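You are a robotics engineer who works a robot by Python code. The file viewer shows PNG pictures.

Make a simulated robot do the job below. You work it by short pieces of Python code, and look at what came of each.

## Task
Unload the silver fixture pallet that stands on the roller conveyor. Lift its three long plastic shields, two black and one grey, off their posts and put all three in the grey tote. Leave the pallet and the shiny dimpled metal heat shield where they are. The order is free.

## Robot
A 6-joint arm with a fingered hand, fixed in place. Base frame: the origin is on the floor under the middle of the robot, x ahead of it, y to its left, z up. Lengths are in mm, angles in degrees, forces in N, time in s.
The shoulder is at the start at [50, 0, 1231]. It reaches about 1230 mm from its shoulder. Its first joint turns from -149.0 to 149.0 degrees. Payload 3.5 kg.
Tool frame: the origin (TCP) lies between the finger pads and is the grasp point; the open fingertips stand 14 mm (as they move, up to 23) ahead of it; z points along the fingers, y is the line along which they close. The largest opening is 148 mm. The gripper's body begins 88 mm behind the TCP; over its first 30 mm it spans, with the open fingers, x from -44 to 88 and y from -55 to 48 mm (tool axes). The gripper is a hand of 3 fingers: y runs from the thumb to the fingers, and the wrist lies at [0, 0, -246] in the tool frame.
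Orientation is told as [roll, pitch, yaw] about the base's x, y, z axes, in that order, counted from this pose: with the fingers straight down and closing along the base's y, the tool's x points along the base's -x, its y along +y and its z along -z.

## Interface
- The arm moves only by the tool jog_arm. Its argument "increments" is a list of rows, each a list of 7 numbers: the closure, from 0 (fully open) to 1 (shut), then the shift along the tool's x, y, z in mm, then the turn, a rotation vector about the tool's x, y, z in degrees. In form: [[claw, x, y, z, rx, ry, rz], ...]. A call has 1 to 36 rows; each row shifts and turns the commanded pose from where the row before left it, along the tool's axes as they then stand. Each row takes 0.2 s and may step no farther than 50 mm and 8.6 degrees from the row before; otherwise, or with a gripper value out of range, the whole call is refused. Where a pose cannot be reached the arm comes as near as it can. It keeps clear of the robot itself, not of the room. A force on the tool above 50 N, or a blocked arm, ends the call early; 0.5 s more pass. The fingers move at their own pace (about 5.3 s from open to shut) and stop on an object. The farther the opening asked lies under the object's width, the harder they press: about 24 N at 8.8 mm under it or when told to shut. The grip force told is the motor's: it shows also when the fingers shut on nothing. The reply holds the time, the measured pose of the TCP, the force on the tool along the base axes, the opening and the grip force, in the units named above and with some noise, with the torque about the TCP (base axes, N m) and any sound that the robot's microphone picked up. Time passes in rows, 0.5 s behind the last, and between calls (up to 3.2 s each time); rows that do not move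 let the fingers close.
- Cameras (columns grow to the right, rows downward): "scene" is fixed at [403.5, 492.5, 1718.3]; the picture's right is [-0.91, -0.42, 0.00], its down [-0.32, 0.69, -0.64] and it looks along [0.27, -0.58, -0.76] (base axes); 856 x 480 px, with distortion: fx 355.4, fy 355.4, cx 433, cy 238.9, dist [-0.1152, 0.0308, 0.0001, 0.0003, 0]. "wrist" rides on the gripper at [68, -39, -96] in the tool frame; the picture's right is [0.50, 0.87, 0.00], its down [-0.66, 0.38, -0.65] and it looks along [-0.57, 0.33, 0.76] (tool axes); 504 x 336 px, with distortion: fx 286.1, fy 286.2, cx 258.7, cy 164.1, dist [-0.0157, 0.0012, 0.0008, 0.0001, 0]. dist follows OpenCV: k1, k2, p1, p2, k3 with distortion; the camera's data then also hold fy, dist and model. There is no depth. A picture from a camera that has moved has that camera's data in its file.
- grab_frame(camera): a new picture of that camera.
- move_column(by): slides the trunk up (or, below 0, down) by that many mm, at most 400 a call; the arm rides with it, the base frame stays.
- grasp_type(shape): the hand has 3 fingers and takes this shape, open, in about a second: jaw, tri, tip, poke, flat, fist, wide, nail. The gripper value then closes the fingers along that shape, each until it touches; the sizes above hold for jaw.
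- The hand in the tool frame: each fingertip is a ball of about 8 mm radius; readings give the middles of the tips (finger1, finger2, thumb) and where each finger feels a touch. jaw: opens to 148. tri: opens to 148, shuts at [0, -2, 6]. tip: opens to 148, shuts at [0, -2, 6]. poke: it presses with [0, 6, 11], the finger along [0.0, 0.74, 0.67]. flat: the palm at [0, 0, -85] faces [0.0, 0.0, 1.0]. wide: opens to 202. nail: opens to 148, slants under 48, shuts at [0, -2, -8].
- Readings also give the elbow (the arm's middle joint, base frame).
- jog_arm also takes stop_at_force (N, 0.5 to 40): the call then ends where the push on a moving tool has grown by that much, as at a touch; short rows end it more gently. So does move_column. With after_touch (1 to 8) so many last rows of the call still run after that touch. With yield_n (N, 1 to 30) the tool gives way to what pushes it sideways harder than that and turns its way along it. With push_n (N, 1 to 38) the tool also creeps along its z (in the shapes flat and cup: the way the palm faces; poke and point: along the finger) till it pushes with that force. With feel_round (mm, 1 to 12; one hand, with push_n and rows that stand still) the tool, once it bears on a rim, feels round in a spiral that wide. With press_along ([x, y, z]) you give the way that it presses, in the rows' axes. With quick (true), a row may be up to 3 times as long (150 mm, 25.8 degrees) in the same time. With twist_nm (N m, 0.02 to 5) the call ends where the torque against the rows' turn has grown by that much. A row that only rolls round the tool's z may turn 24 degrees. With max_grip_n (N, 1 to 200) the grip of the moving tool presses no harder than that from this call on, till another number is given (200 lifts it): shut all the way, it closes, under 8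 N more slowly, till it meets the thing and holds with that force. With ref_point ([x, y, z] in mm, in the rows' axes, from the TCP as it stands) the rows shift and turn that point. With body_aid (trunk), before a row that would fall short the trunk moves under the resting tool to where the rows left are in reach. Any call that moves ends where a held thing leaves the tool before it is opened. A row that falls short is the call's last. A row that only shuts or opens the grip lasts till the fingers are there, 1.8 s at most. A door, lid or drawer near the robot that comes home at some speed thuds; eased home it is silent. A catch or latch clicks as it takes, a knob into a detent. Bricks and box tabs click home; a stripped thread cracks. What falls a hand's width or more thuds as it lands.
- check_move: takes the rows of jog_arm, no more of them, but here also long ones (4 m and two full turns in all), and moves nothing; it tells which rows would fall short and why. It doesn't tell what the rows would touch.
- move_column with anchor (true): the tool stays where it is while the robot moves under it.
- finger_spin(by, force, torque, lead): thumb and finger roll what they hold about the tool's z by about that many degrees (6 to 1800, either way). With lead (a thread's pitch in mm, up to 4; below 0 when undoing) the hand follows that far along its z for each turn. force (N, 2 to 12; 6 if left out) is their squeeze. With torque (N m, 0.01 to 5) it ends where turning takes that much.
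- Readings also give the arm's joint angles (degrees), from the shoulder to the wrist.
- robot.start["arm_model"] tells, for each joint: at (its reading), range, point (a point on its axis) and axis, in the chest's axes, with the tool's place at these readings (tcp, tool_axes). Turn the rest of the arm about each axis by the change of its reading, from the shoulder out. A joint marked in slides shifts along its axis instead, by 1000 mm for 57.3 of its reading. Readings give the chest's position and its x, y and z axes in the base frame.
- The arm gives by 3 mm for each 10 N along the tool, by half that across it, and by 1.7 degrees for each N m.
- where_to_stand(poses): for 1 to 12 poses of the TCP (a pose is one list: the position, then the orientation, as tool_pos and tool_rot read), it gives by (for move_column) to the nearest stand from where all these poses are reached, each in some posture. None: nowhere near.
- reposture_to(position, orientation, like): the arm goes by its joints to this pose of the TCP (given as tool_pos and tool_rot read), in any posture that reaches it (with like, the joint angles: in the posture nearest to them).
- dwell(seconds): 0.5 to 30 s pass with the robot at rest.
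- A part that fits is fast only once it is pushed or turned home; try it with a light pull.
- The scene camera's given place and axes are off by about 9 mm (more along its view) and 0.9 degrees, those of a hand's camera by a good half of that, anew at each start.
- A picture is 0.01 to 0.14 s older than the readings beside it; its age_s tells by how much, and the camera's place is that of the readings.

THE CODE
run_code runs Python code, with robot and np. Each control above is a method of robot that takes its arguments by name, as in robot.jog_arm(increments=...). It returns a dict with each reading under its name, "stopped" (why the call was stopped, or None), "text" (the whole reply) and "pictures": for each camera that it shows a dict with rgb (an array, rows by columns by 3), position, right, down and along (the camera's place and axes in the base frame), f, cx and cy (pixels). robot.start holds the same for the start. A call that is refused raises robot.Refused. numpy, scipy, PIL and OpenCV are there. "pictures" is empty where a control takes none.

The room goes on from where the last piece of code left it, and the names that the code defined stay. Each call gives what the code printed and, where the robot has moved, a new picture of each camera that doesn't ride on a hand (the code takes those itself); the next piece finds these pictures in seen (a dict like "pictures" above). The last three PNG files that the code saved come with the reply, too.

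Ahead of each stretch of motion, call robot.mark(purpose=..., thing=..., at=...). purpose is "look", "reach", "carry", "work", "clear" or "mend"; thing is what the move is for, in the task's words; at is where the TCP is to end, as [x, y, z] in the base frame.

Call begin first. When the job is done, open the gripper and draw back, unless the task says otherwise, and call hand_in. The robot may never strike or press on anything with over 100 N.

Request:
begin()

```text
The code runs in /workdir/runs/start0.
time_s: 0.0
tool_pos: [553.2, 109.2, 986.2]
tool_rot: [0.0, 0.0, 0.1]
wrist_force: [0.5, 0.2, 0.3]
ft_torque: [0.0, -0.01, 0.01]
opening: 147.9
gripper_force: 0.1
shape: jaw
fingertips: [[71.4, 40.7, 6.1], [-71.4, 40.7, 5.5], [-0.1, -82.4, 6.7]]
joint angles: [-12.3, 0.0, 2.1, 2.1, 0.0, -90.0, -77.7]
elbow: [454.9, 89.0, 1229.5]
trunk travel left (down, up): [-746.0, 224.0]
chest position: [-0.0, 0.6, 1231.0]
chest axes: [[1.0, 0.0, 0.0], [0.0, 1.0, -0.0001], [0.0, 0.0001, 1.0]]
at 0 s; pictures: scene
```

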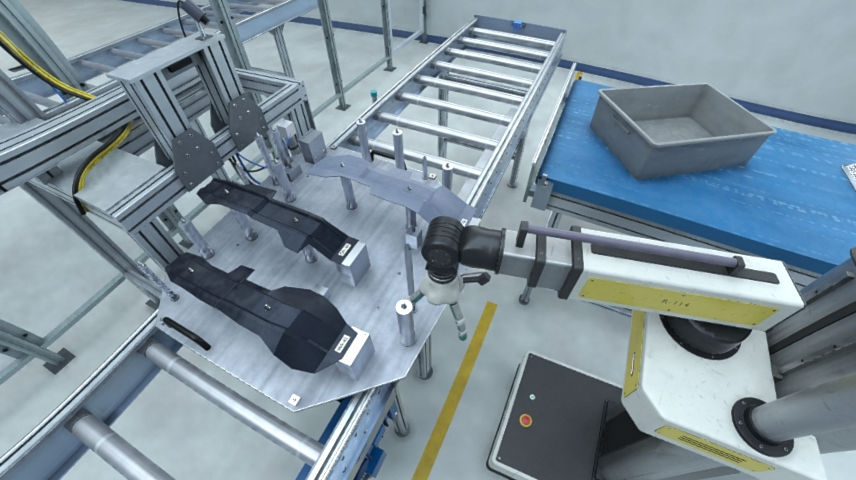

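```python
import json, cv2
from PIL import Image
s=robot.start
for k,v in s.items():
    if k!='pictures': print(k, v)
for c,p in s['pictures'].items():
    print(c,{k:(v if k!='rgb' else v.shape) for k,v in p.items()})
sc=robot.grab_frame(camera='scene')
w=robot.grab_frame(camera='wrist')
print(w['text'])
S0=sc['pictures']['scene']; W0=w['pictures']['wrist']
print({k:v for k,v in W0.items() if k!='rgb'})
Image.fromarray(S0['rgb']).resize((1712,960),Image.LANCZOS).save('s0.png')
Image.fromarray(W0['rgb']).resize((1008,672),Image.LANCZOS).save('w0.png')
```

```text
stopped None
text time_s: 0.0
tool_pos: [553.2, 109.2, 986.2]
tool_rot: [0.0, 0.0, 0.1]
wrist_force: [0.5, 0.2, 0.3]
ft_torque: [0.0, -0.01, 0.01]
opening: 147.9
gripper_force: 0.1
shape: jaw
fingertips: [[71.4, 40.7, 6.1], [-71.4, 40.7, 5.5], [-0.1, -82.4, 6.7]]
joint angles: [-12.3, 0.0, 2.1, 2.1, 0.0, -90.0, -77.7]
elbow: [454.9, 89.0, 1229.5]
trunk travel left (down, up): [-746.0, 224.0]
chest position: [-0.0, 0.6, 1231.0]
chest axes: [[1.0, 0.0, 0.0], [0.0, 1.0, -0.0001], [0.0, 0.0001, 1.0]]
time_s 0.0
tool_pos [553.2, 109.2, 986.2]
tool_rot [0.0, 0.0, 0.1]
wrist_force [0.5, 0.2, 0.3]
ft_torque [0.0, -0.01, 0.01]
opening 147.9
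gripper_force 0.1
shape jaw
fingertips [[71.4, 40.7, 6.1], [-71.4, 40.7, 5.5], [-0.1, -82.4, 6.7]]
joint angles [-12.3, 0.0, 2.1, 2.1, 0.0, -90.0, -77.7]
elbow [454.9, 89.0, 1229.5]
trunk travel left (down, up) [-746.0, 224.0]
chest position [-0.0, 0.6, 1231.0]
chest axes [[1.0, 0.0, 0.0], [0.0, 1.0, -0.0001], [0.0, 0.0001, 1.0]]
arm_model {'at': [-12.29, 0.0, 2.15, 2.15, 0.0, -90.0, -77.71], 'range': [[-147.0, 147.0], [0.0, 0.0], [0.0, 16.0], [0.0, 16.0], [-164.0, 164.0], [-115.0, 115.0], [-172.0, 172.0]], 'point': [[50.0, -0.1, -109.9], [50.0, -0.1, 0.1], [399.3, 76.0, 0.1], [455.4, 88.2, 0.1], [455.4, 88.2, 0.1], [553.1, 109.5, 0.1], [553.1, 109.5, -64.9]], 'axis': [[0.0, 0.0001, -1.0], [0.0, 0.0, 0.0], [0.9771, 0.2128, 0.0], [0.9771, 0.2128, 0.0], [0.9771, 0.2128, 0.0], [0.2128, -0.9771, 0.0], [0.0, 0.0, -1.0]], 'slides': [False, False, True, True, False, False, False], 'tcp': [553.1, 109.5, -245.6], 'tool_axes': [[-1.0, 0.0, 0.0], [0.0, 1.0, 0.0], [0.0, 0.0, -1.0]]}
scene {'position': array([ 403.5,  492.5, 1718.3]), 'right': array([-0.9057, -0.424 ,  0.    ]), 'down': array([-0.3242,  0.6924, -0.6445]), 'along': array([ 0.2733, -0.5837, -0.7646]), 'f': 355.4, 'cx': 433.0, 'cy': 238.9, 'fy': 355.4, 'dist': array([-1.152e-01,  3.080e-02,  1.000e-04,  3.000e-04,  0.000e+00]), 'model': 'radial', 'age_s': 0.055, 'rgb': (480, 856, 3)}
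wrist {'position': array([ 483.8,   71.4, 1080.9]), 'right': array([-0.5007,  0.8656,  0.0017]), 'down': array([0.656 , 0.3782, 0.6531]), 'along': array([ 0.5648,  0.3282, -0.7572]), 'f': 286.1, 'cx': 258.7, 'cy': 164.1, 'fy': 286.2, 'dist': array([-0.0157,  0.0012,  0.0008,  0.0001,  0.    ]), 'model': 'radial', 'age_s': 0.038, 'rgb': (336, 504, 3)}
taken
{'position': array([ 483.8,   71.4, 1080.9]), 'right': array([-0.5007,  0.8656,  0.0017]), 'down': array([0.656 , 0.3782, 0.6531]), 'along': array([ 0.5648,  0.3282, -0.7572]), 'f': 286.1, 'cx': 258.7, 'cy': 164.1, 'fy': 286.2, 'dist': array([-0.0157,  0.0012,  0.0008,  0.0001,  0.    ]), 'model': 'radial', 'age_s': 0.038}
at 0 s; pictures: s0.png, w0.png
```

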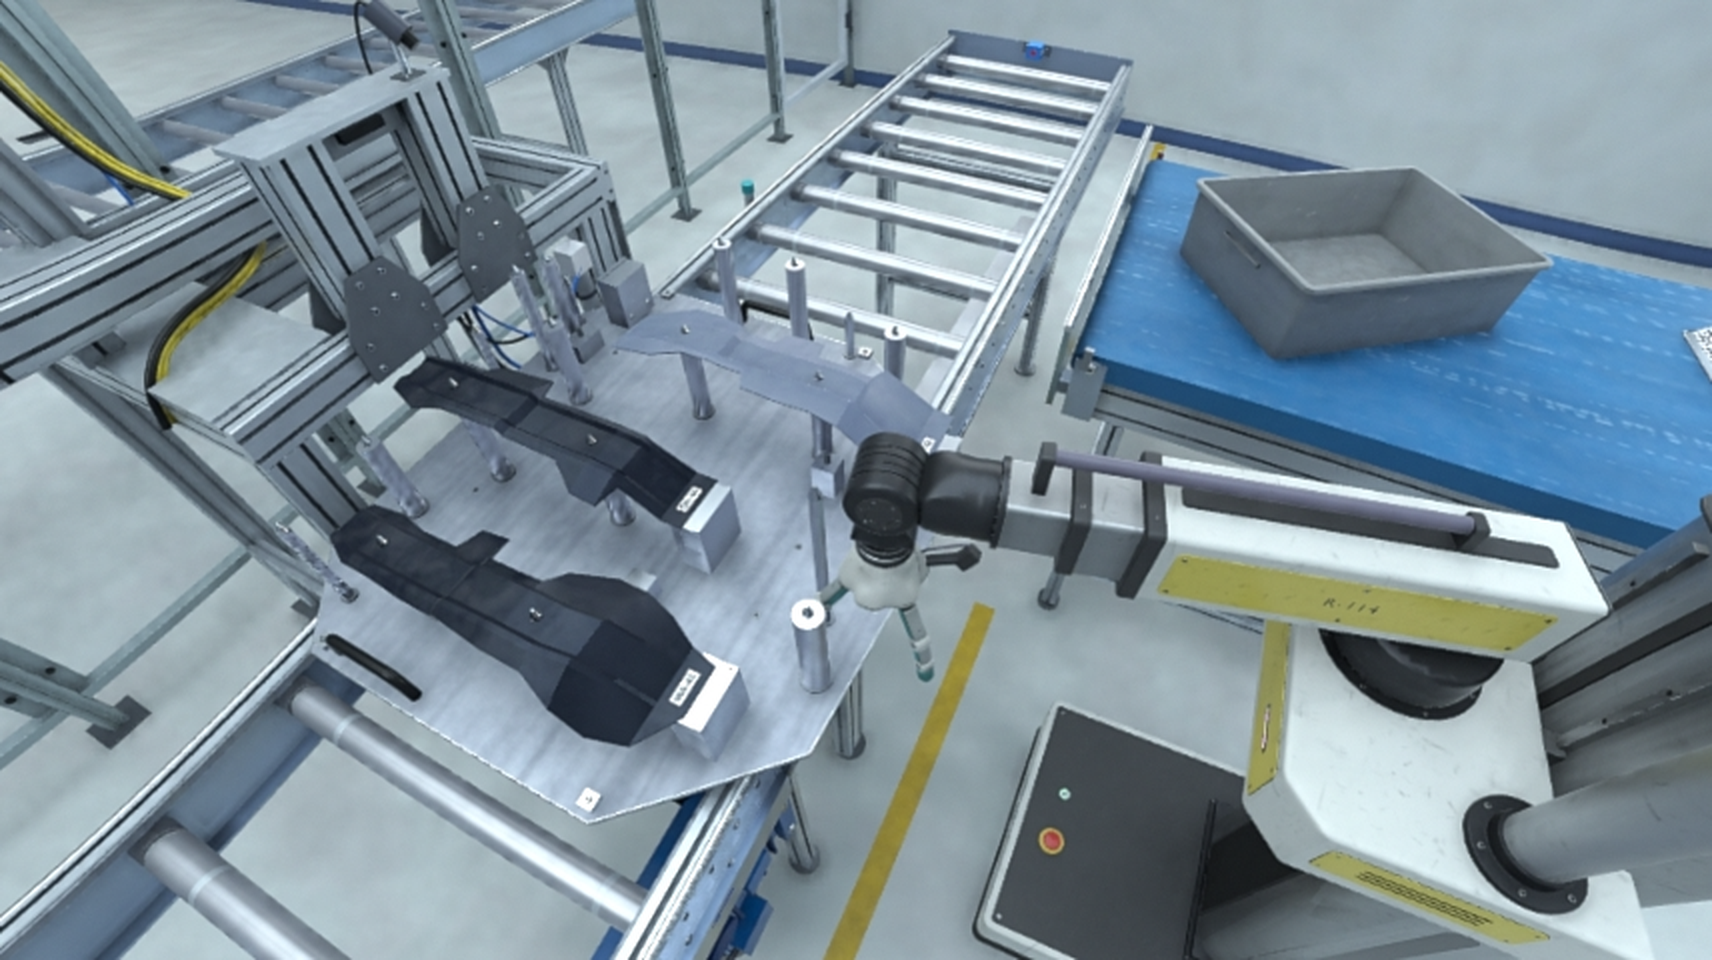

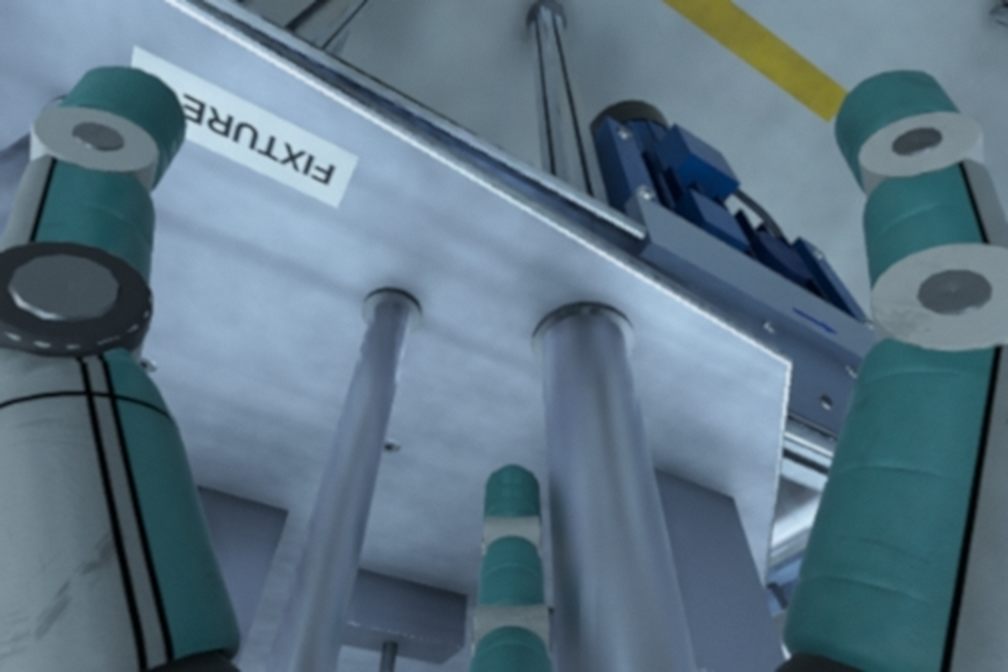

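```python
def avg(cam,n=6):
    fr=[robot.grab_frame(camera=cam)['pictures'][cam] for _ in range(n)]
    p=dict(fr[-1]); p['rgb']=np.mean([f['rgb'].astype(float) for f in fr],0).round().astype(np.uint8)
    for k in ('position','right','down','along'): p[k]=np.mean([f[k] for f in fr],0)
    return p
S0=avg('scene',8); W0=avg('wrist',4)
def crop(P,x0,y0,x1,y1,k,name,grid=20,gamma=1.0,pts=None):
    im=P['rgb'][y0:y1,x0:x1]
    im=(255*(im/255.)**gamma).astype(np.uint8)
    im=cv2.resize(im,None,fx=k,fy=k,interpolation=cv2.INTER_CUBIC)
    if grid:
        for x in range((x0//grid+1)*grid,x1,grid):
            X=int((x-x0+.5)*k); cv2.line(im,(X,0),(X,8),(255,255,0),1); cv2.putText(im,str(x),(X-12,20),0,0.4,(255,0,0),1)
        for y in range((y0//grid+1)*grid,y1,grid):
            Y=int((y-y0+.5)*k); cv2.line(im,(0,Y),(8,Y),(255,255,0),1); cv2.putText(im,str(y),(10,Y+4),0,0.4,(255,0,0),1)
    if pts is not None:
        for i,(u,v) in enumerate(pts):
            c=(int((u-x0+.5)*k),int((v-y0+.5)*k)); cv2.circle(im,c,3,(255,0,0),1)
    Image.fromarray(im).save(name)
crop(S0,140,220,420,420,5,'a.png',gamma=0.6)
crop(S0,180,100,490,300,5,'b.png',gamma=0.7)
crop(S0,560,60,856,220,5,'c.png')
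print(robot.check_move(increments=[[0,0,0,-200,0,0,0]])['text'])
print(robot.check_move(increments=[[0,0,0,-30,0,0,0]]*7)['text'])
print(robot.check_move(increments=[[0,-50,0,0,0,0,0]]*12)['text'])
```

```text
would fall short: row 1 (row 1: the arm can't take that pose from this posture; short by 201.0 mm and 0.0 degrees; the last pose is in reach with the trunk moved by 200.0 mm; with body_aid the robot looks for a place from which the rows are in reach)
fingertips at the last pose, as now bent (base frame): [[482.0, 151.0, 1179.0], [624.0, 151.0, 1179.0], [553.0, 28.0, 1179.0]]
would fall short: row 1, 2, 3, 4, 5, 6, 7 (row 1: the arm can't take that pose from this posture; short by 30.0 mm and 0.0 degrees; no clear posture reaches the last pose from here; with body_aid the robot looks for a place from which the rows are in reach)
fingertips at the last pose, as now bent (base frame): [[482.0, 151.0, 1189.0], [624.0, 151.0, 1189.0], [553.0, 28.0, 1189.0]]
would fall short: row 10, 11, 12 (row 10: joint 2, 3 at its end (1 is at the shoulder); short by 16.0 mm and 0.0 degrees; no clear posture reaches the last pose from here; with body_aid the robot looks for a place from which the rows are in reach)
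fingertips at the last pose, as now bent (base frame): [[1082.0, 151.0, 979.0], [1224.0, 151.0, 979.0], [1153.0, 28.0, 979.0]]
at 0 s; pictures: scene, a.png, b.png, c.png
```

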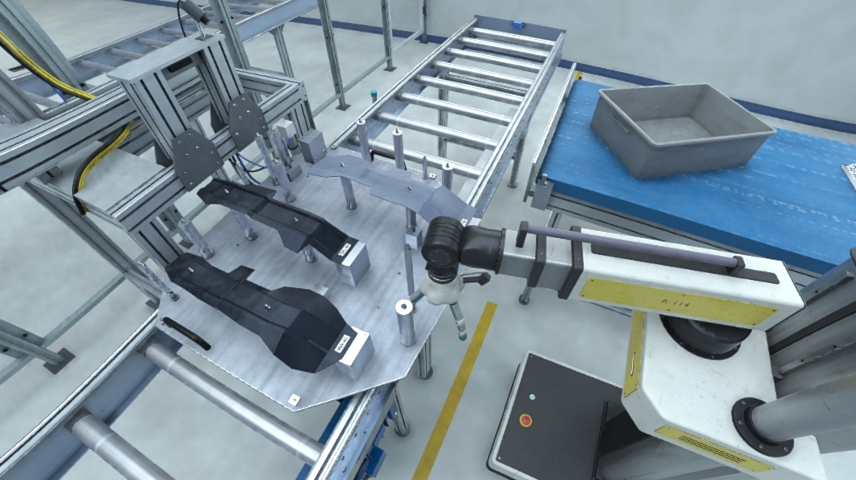

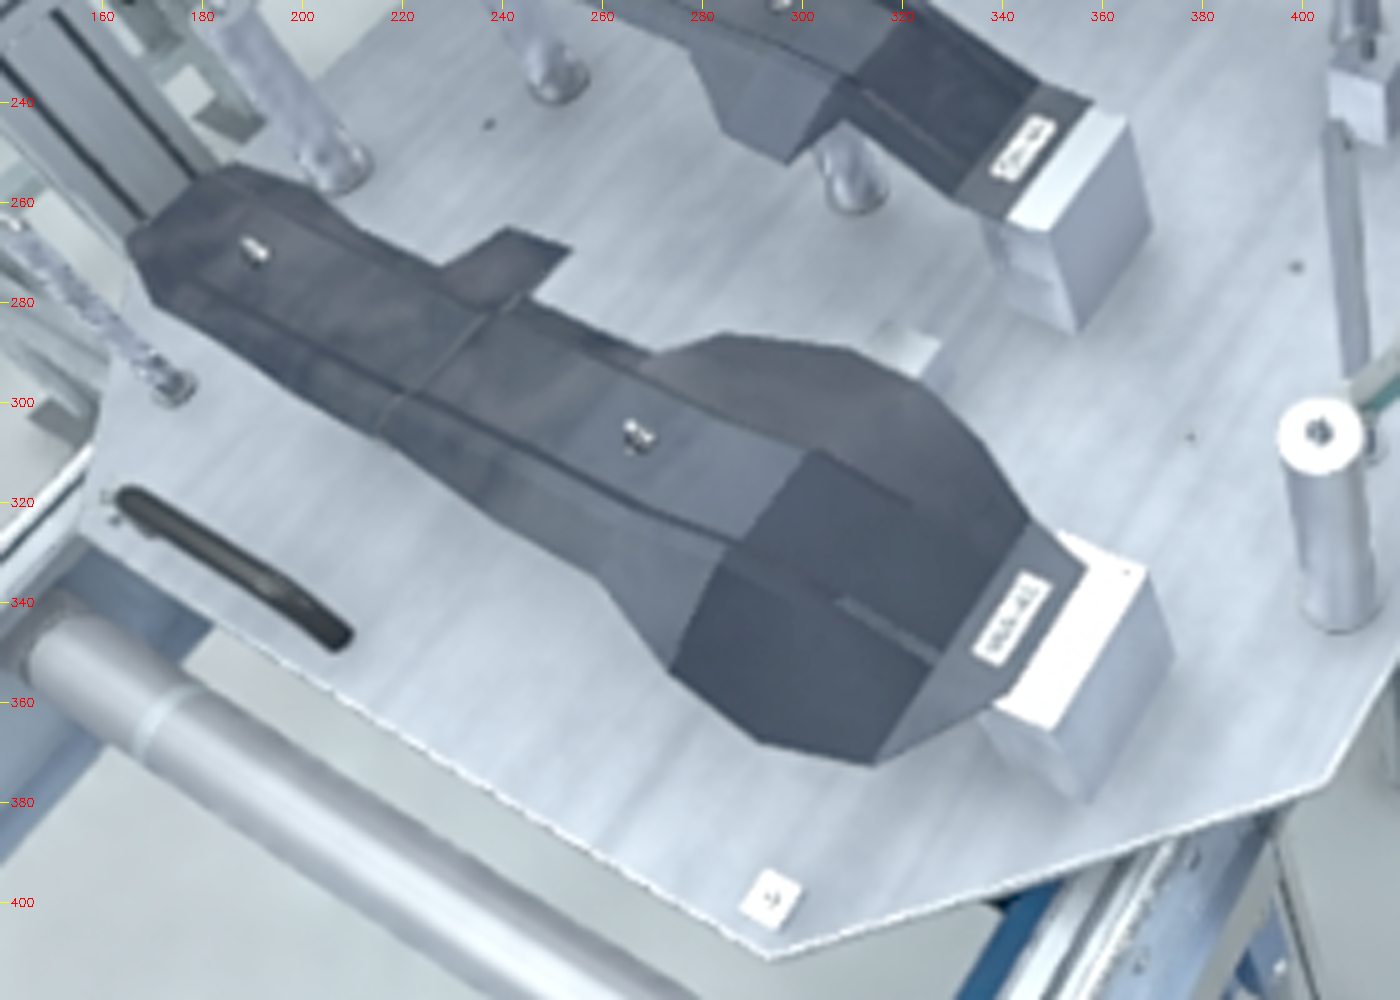

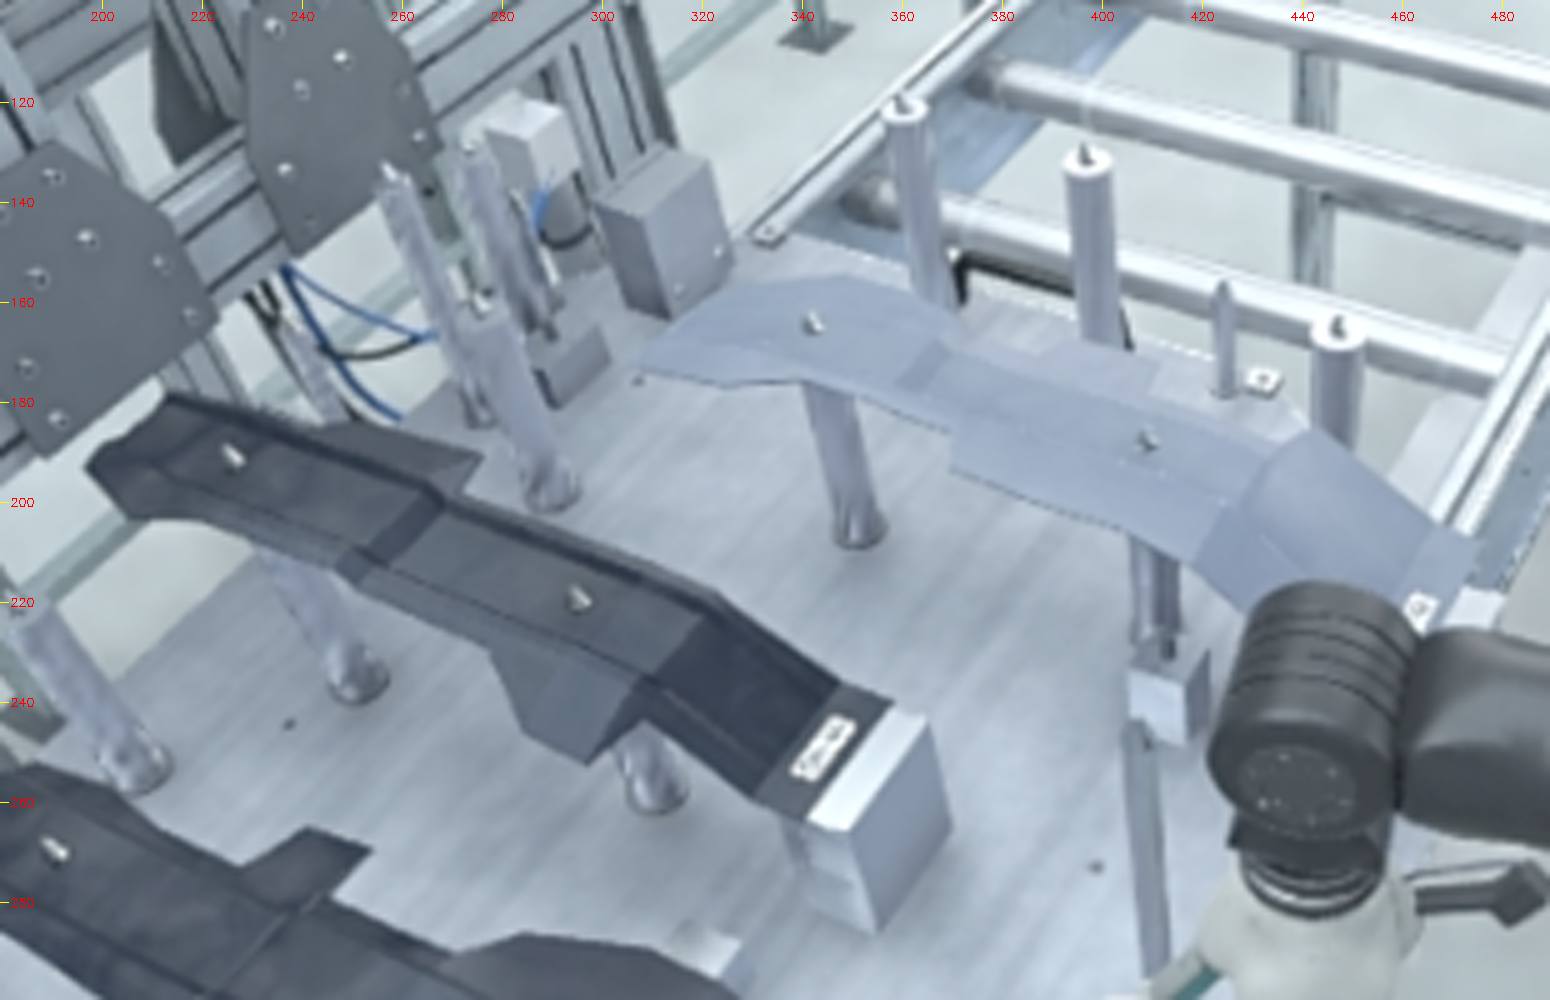

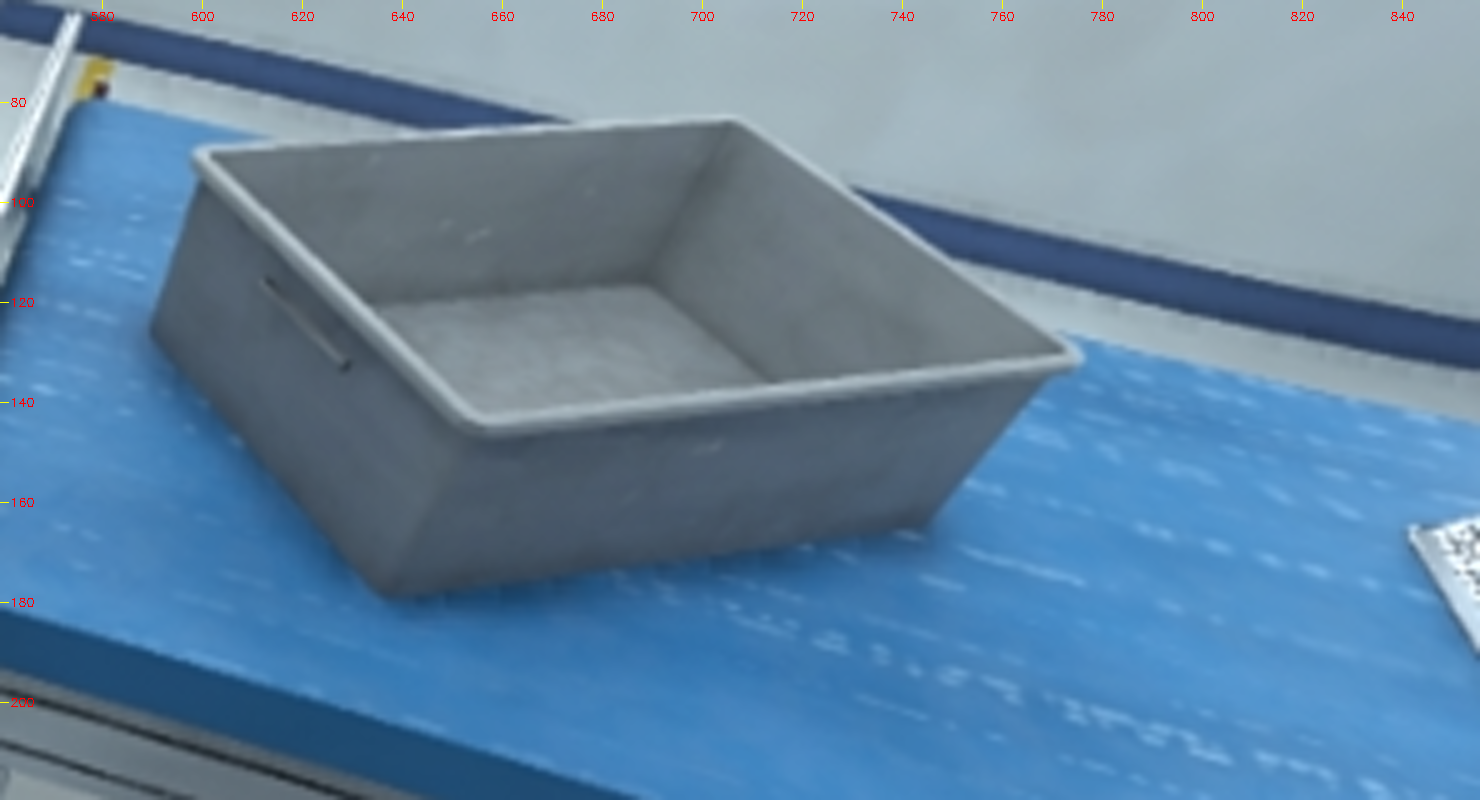

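```python
from scipy.spatial.transform import Rotation as Rot
def K(P): return np.array([[P['f'],0,P['cx']],[0,P['fy'],P['cy']],[0,0,1.]])
def RC(P):
    M=np.array([P['right'],P['down'],P['along']]).T
    u,_,vt=np.linalg.svd(M); return u@vt
def ray(P,u,v):
    n=cv2.undistortPointsIter(np.array([[[u,v]]],float),K(P),np.array(P['dist'],float),None,None,(3,100,1e-9))[0,0]
    d=RC(P)@np.array([n[0],n[1],1]); return np.array(P['position'],float),d/np.linalg.norm(d)
def atz(P,u,v,z):
    o,d=ray(P,u,v); return o+d*(z-o[2])/d[2]
def proj(P,X):
    X=np.atleast_2d(np.array(X,float)); c=(X-P['position'])@RC(P)
    return cv2.projectPoints(c,np.zeros(3),np.zeros(3),K(P),np.array(P['dist'],float))[0][:,0]
def tri(*obs):
    A=np.zeros((3,3));b=np.zeros(3);rs=[ray(*o) for o in obs]
    for o,d in rs:
        M=np.eye(3)-np.outer(d,d);A+=M;b+=M@o
    X=np.linalg.solve(A,b)
    return X.round(1),[round(float(np.linalg.norm(np.cross(X-o,d))),1) for o,d in rs]
np.set_printoptions(suppress=True,precision=1)
print(tri((S0,404.5,376.5),(W0,395.3,182.3)))
print(tri((S0,377.8,307),(W0,195.8,222.8)))
print(tri((S0,398.6,273),(W0,73.8,182.8)))
def vert(P,base,top,z0):
    B=atz(P,*base,z0); o,d=ray(P,*top)
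    t=np.dot(B[:2]-o[:2],d[:2])/np.dot(d[:2],d[:2]); return B,o+t*d
```

```text
(array([579.7, 269.9, 896. ]), [1.0, 1.0])
(array([730.6, 136.3, 891.6]), [0.8, 0.8])
(array([734.7,  14.8, 888.7]), [0.1, 0.1])
at 0 s; pictures: none, as the robot has not moved
```

```python
Z0=891
for n,b,t in [('big near',(407.5,340.5),(403.5,306.5)),('mid far post',(251,235),(227,192)),('mid near post',(310.7,257),(296,220)),('grey far',(351.5,205),(342.7,165)),('grey near',(411,227),(409,188.5)),
  ('p between',(206.5,253),(185,223)),('p left',(174,297),(142,265)),('p 290',(290,197.5),(276,162)),('block mid',(355,286),(349,265.5)),('block big',(357,380),(350,365)),('tall',(277,183),(258,135))]:
    B,T=vert(S0,b,t,Z0); print(n,B,T)
for n,p in [('corner',(293.5,411)),('c2',(404.5,376.5)),('c3',(155,326)),('c4',(333,144)),('c5',(436,173))]:
    print(n,atz(S0,*p,Z0))
print('tote')
for z in (700,750,800,850,900):
    print(z,[atz(S0,*p,z)[:2] for p in [(590,126),(637,179),(745,165)]])
for z in (900,950,1000,1050):
    c=[atz(S0,*p,z)[:2] for p in [(598,89),(655,146),(777,131),(706,83)]]
    print(z,c,[round(np.linalg.norm(c[i]-c[i-1])) for i in range(4)])
print('belt leg',atz(S0,524,301,0),atz(S0,512,185,0))
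crop(S0,480,120,700,330,5,'c.png',gamma=0.8)
crop(S0,0,0,340,300,4,'a.png',gamma=0.8)
```

```text
big near [617.  185.3 891. ] [ 615.9  184.5 1061. ]
mid far post [1228.5   90.8  891. ] [1227.8   89.4 1074. ]
mid near post [997.3  77.8 891. ] [ 995.8   75.7 1049.5]
grey far [1008.3 -157.8  891. ] [1006.9 -159.  1057.9]
grey near [ 782.4 -154.   891. ] [ 780.7 -155.  1051.6]
p between [1307.6  208.5  891. ] [1306.8  205.9 1025.4]
p left [1271.5  366.   891. ] [1271.3  364.2 1042.3]
p 290 [1225.9  -99.   891. ] [1225.6  -99.5 1043.8]
block mid [822. 106. 891.] [821.3 105.2 986.8]
block big [677.4 323.7 891. ] [676.5 322.4 985.4]
tall [1322.  -139.3  891. ] [1320.6 -141.3 1093.6]
corner [768.2 447.7 891. ]
c2 [581.8 268.2 891. ]
c3 [1245.2  453.9  891. ]
c4 [1274.8 -420.5  891. ]
c5 [ 821.9 -426.7  891. ]
tote
700 [array([  341. , -1358.7]), array([   73.6, -1006.1]), array([ -451. , -1394.1])]
750 [array([  344.1, -1267.8]), array([  89.8, -932.5]), array([ -409. , -1301.5])]
800 [array([  347.2, -1176.9]), array([ 106. , -858.9]), array([ -367. , -1208.8])]
850 [array([  350.2, -1086. ]), array([ 122.2, -785.3]), array([ -325.1, -1116.2])]
900 [array([ 353.3, -995.1]), array([ 138.4, -711.7]), array([ -283.1, -1023.6])]
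900 [array([  363.9, -1372.9]), array([  78.8, -975.2]), array([ -472.4, -1403.2]), array([ -183.1, -1775.8])] [679, 489, 698, 472]
950 [array([  366.3, -1258.9]), array([  98.7, -885.5]), array([ -418.9, -1287.4]), array([ -147.2, -1637.2])] [638, 459, 655, 443]
1000 [array([  368.7, -1145. ]), array([ 118.5, -795.8]), array([ -365.3, -1171.6]), array([ -111.4, -1498.6])] [596, 430, 613, 414]
1050 [array([  371.1, -1031. ]), array([ 138.3, -706.2]), array([ -311.8, -1055.7]), array([  -75.6, -1360. ])] [555, 400, 570, 385]
belt leg [ 367.5 -624.7    0. ] [  712.8 -1531.8     0. ]
at 0 s; pictures: c.png, a.png
```

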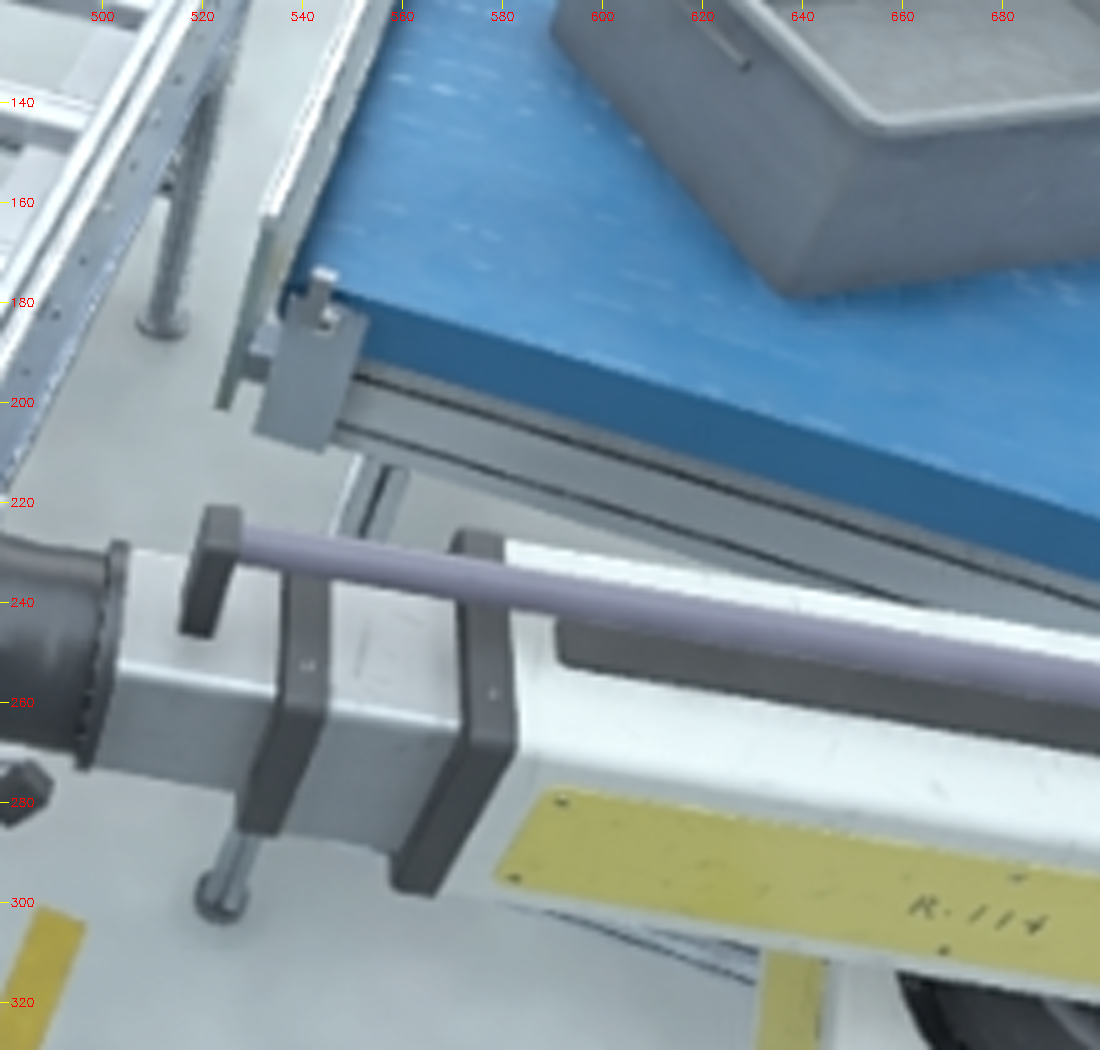

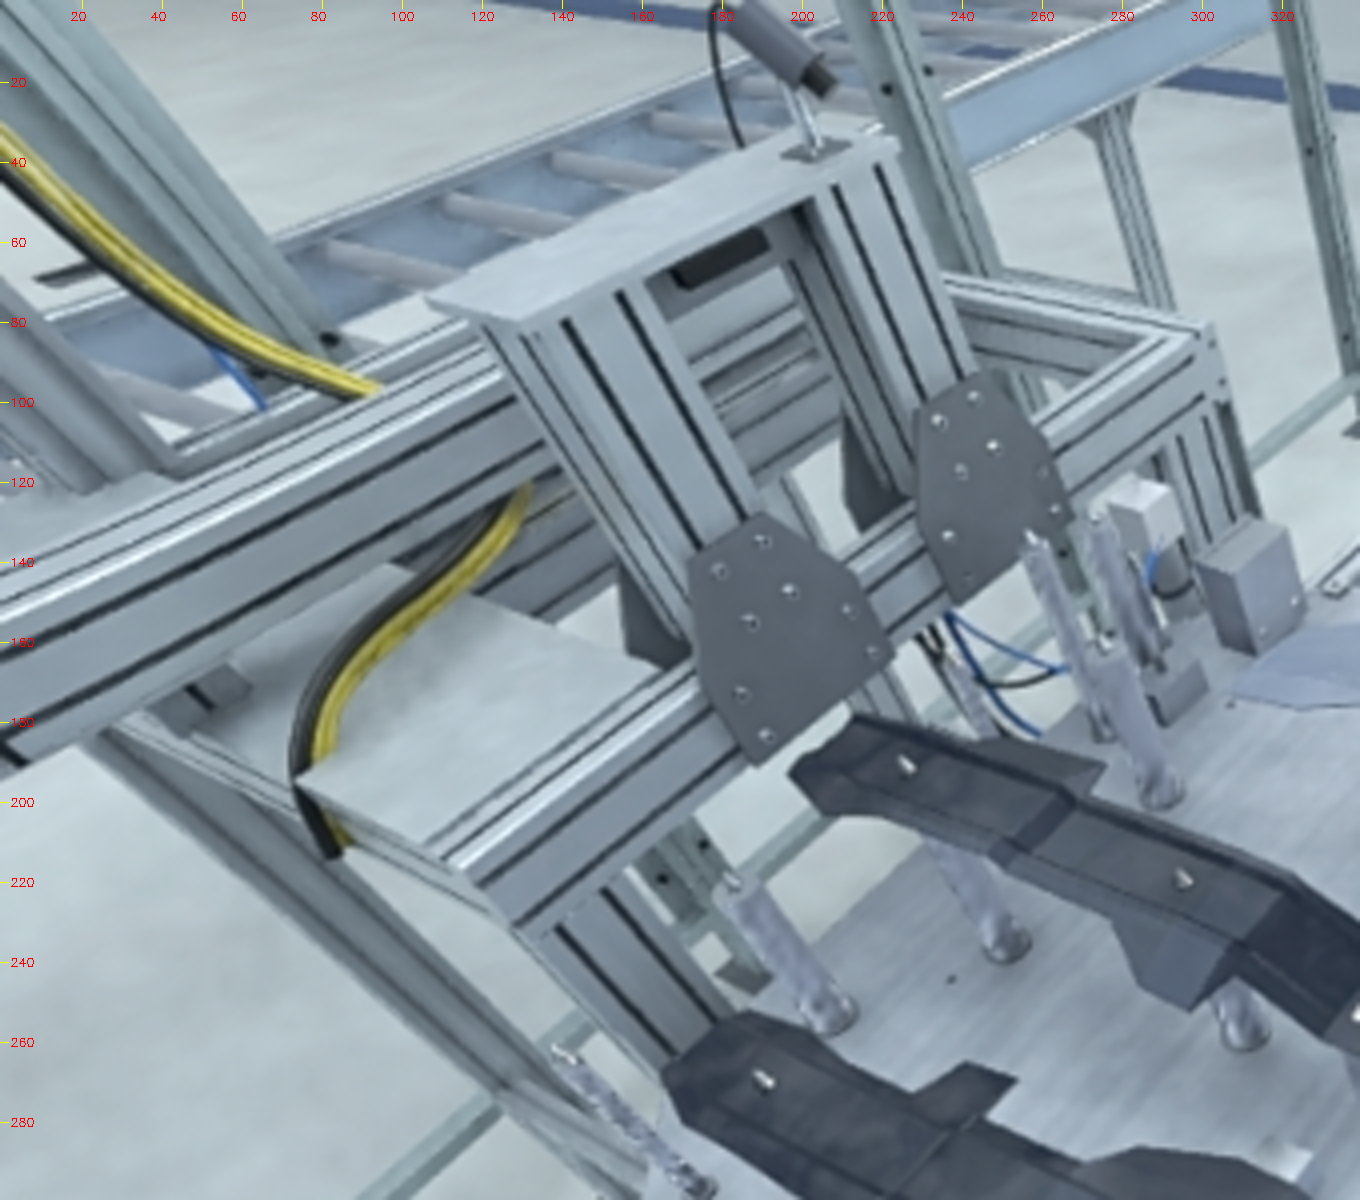

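```python
def ortho(P,z,x0,x1,y0,y1,s=1.3,name=None,gamma=0.7,grid=50):
    # picture: up = +x, left = +y
    xs=np.arange(x1,x0,-1/s); ys=np.arange(y1,y0,-1/s)
    Y,X=np.meshgrid(ys,xs); pts=np.stack([X,Y,np.full_like(X,z)],-1).reshape(-1,3)
    c=(pts-P['position'])@RC(P); x=c[:,0]/c[:,2]; y=c[:,1]/c[:,2]; k1,k2,p1,p2,k3=P['dist']; r2=x*x+y*y
    f=1+k1*r2+k2*r2*r2
    u=P['f']*(x*f+2*p1*x*y+p2*(r2+2*x*x))+P['cx']; v=P['fy']*(y*f+p1*(r2+2*y*y)+2*p2*x*y)+P['cy']
    u[c[:,2]<=0]=-10
    im=cv2.remap(P['rgb'],u.reshape(X.shape).astype(np.float32),v.reshape(X.shape).astype(np.float32),cv2.INTER_CUBIC)
    im=(255*(im/255.)**gamma).astype(np.uint8)
    if grid:
        for gx in range((x0//grid+1)*grid,x1,grid):
            cv2.putText(im,str(gx),(2,int((x1-gx)*s)+4),0,0.4,(255,0,0),1)
            for gy in range((y0//grid+1)*grid,y1,grid):
                cv2.circle(im,(int((y1-gy)*s),int((x1-gx)*s)),1,(255,255,0),-1)
        for gy in range((y0//grid+1)*grid,y1,grid): cv2.putText(im,str(gy),(int((y1-gy)*s)-12,12),0,0.4,(255,0,0),1)
    if name: Image.fromarray(im).save(name)
    return im
ortho(S0,1050,550,1400,-450,500,1.3,'a.png')
for n,p in [('t1',(360.5,121)),('t2',(397,131.5)),('t3',(447,166)),('t4',(424,156))]:
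    print(n,[atz(S0,*p,z) for z in (1050,1080,1110,1140)])
print([atz(S0,560,180.5,z) for z in (800,850,900,950)])
print([atz(S0,699,224,z) for z in (800,850,900,950)])
print(robot.where_to_stand(poses=[[30,-1000,950,0,0,-90]]))
```

```text
t1 [array([1101. , -398.8, 1050. ]), array([1069.7, -358.8, 1080. ]), array([1038.4, -318.8, 1110. ]), array([1007.1, -278.8, 1140. ])]
t2 [array([ 951.4, -393.1, 1050. ]), array([ 926.8, -353.3, 1080. ]), array([ 902.2, -313.6, 1110. ]), array([ 877.6, -273.8, 1140. ])]
t3 [array([ 725.4, -293.8, 1050. ]), array([ 711. , -258.5, 1080. ]), array([ 696.5, -223.2, 1110. ]), array([ 682.1, -187.9, 1140. ])]
t4 [array([ 809.4, -308.9, 1050. ]), array([ 791.2, -273. , 1080. ]), array([ 773., -237., 1110.]), array([ 754.7, -201. , 1140. ])]
[array([ 400.9, -701.2,  800. ]), array([ 401.1, -636.2,  850. ]), array([ 401.2, -571.2,  900. ]), array([ 401.4, -506.2,  950. ])]
[array([-137.4, -696. ,  800. ]), array([-108. , -631.3,  850. ]), array([ -78.5, -566.6,  900. ]), array([ -49.1, -501.9,  950. ])]
{'stopped': None, 'text': 'by: None', 'by': None, 'pictures': {}}
at 0 s; pictures: scene, a.png
```

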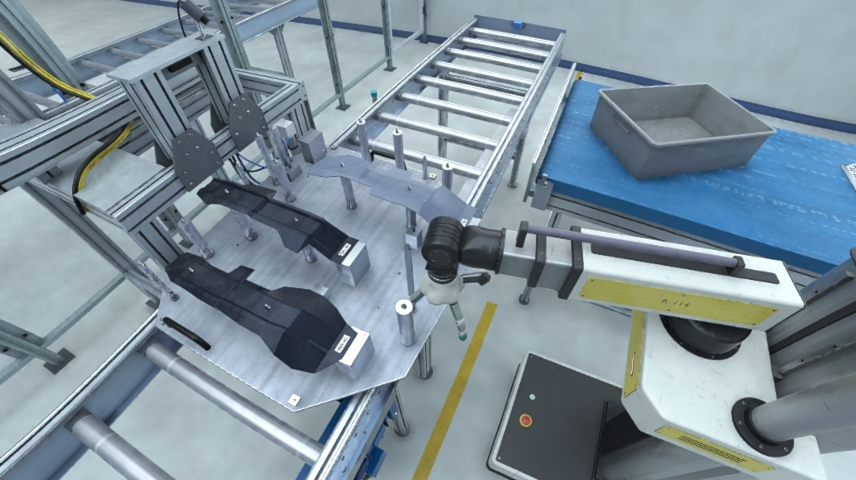

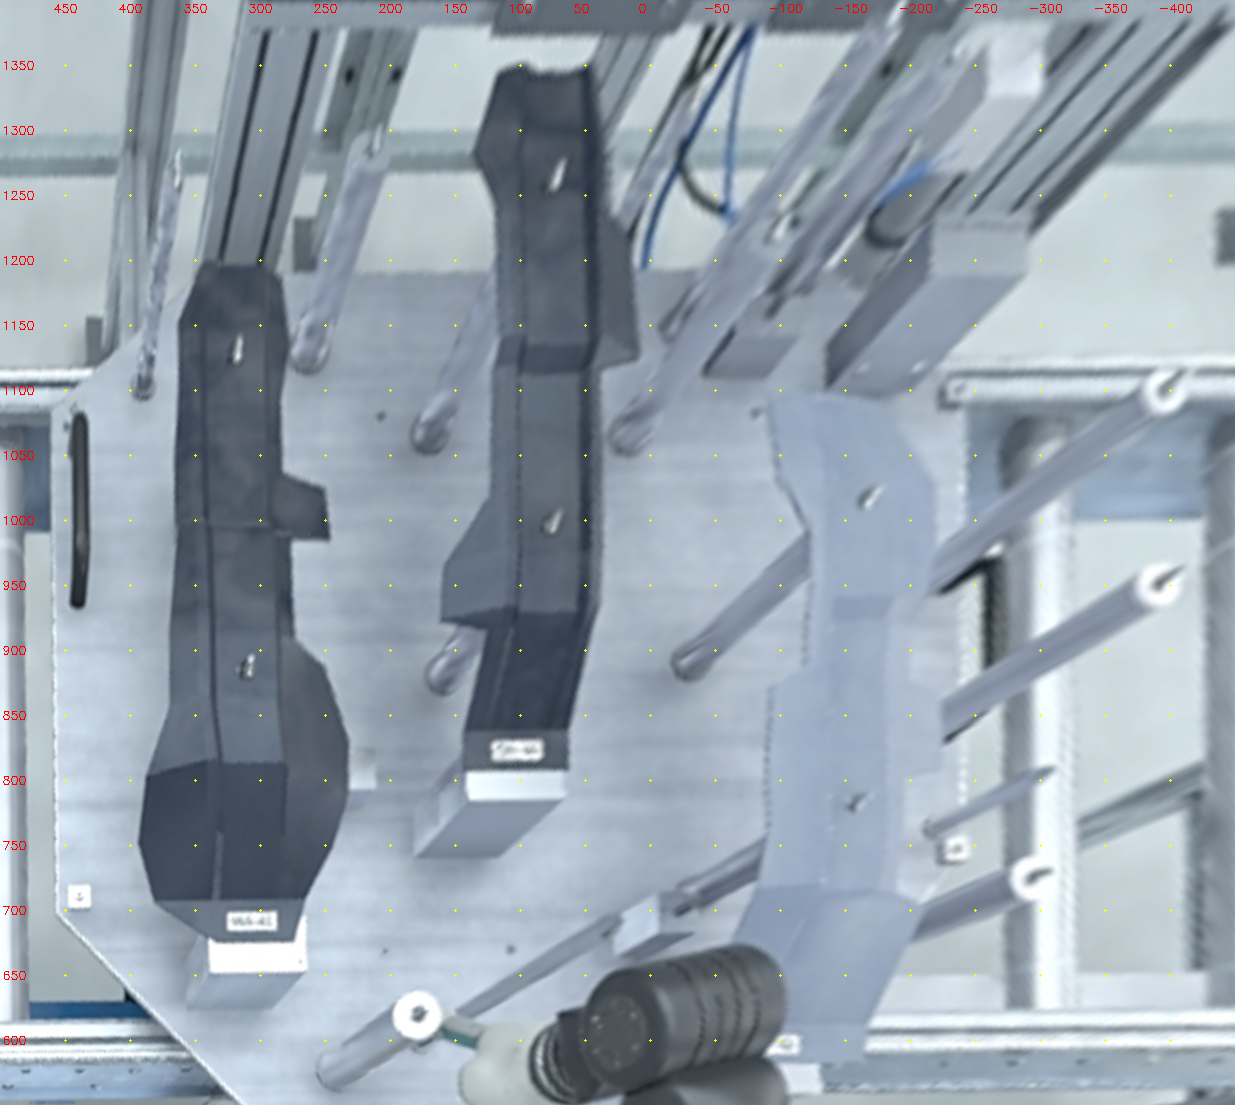

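```python
robot.mark(purpose='reach',thing='black plastic shield',at=[553,109,1166])
r=robot.move_column(by=180); print(r['text'])
S1=avg('scene',8); W1=avg('wrist',6)
crop(W1,0,0,504,336,3,'w.png',gamma=0.7)
crop(S1,280,100,520,300,5,'b.png',gamma=1.2)
```

```text
time_s: 2.6
tool_pos: [552.4, 110.9, 1164.6]
tool_rot: [0.0, 0.0, 0.1]
wrist_force: [-1.0, 0.2, -0.4]
ft_torque: [-0.01, 0.04, -0.02]
opening: 147.9
gripper_force: 0.1
shape: jaw
fingertips: [[71.4, 40.7, 6.1], [-71.4, 40.7, 5.5], [-0.1, -82.4, 6.7]]
joint angles: [-12.3, 0.0, 2.1, 2.1, 0.0, -90.0, -77.7]
elbow: [453.6, 87.7, 1409.6]
trunk travel left (down, up): [-926.0, 44.0]
chest position: [0.6, -0.5, 1410.8]
chest axes: [[1.0, 0.0, 0.0], [0.0, 1.0, -0.0001], [0.0, 0.0001, 1.0]]
at 3 s; pictures: scene, w.png, b.png
```

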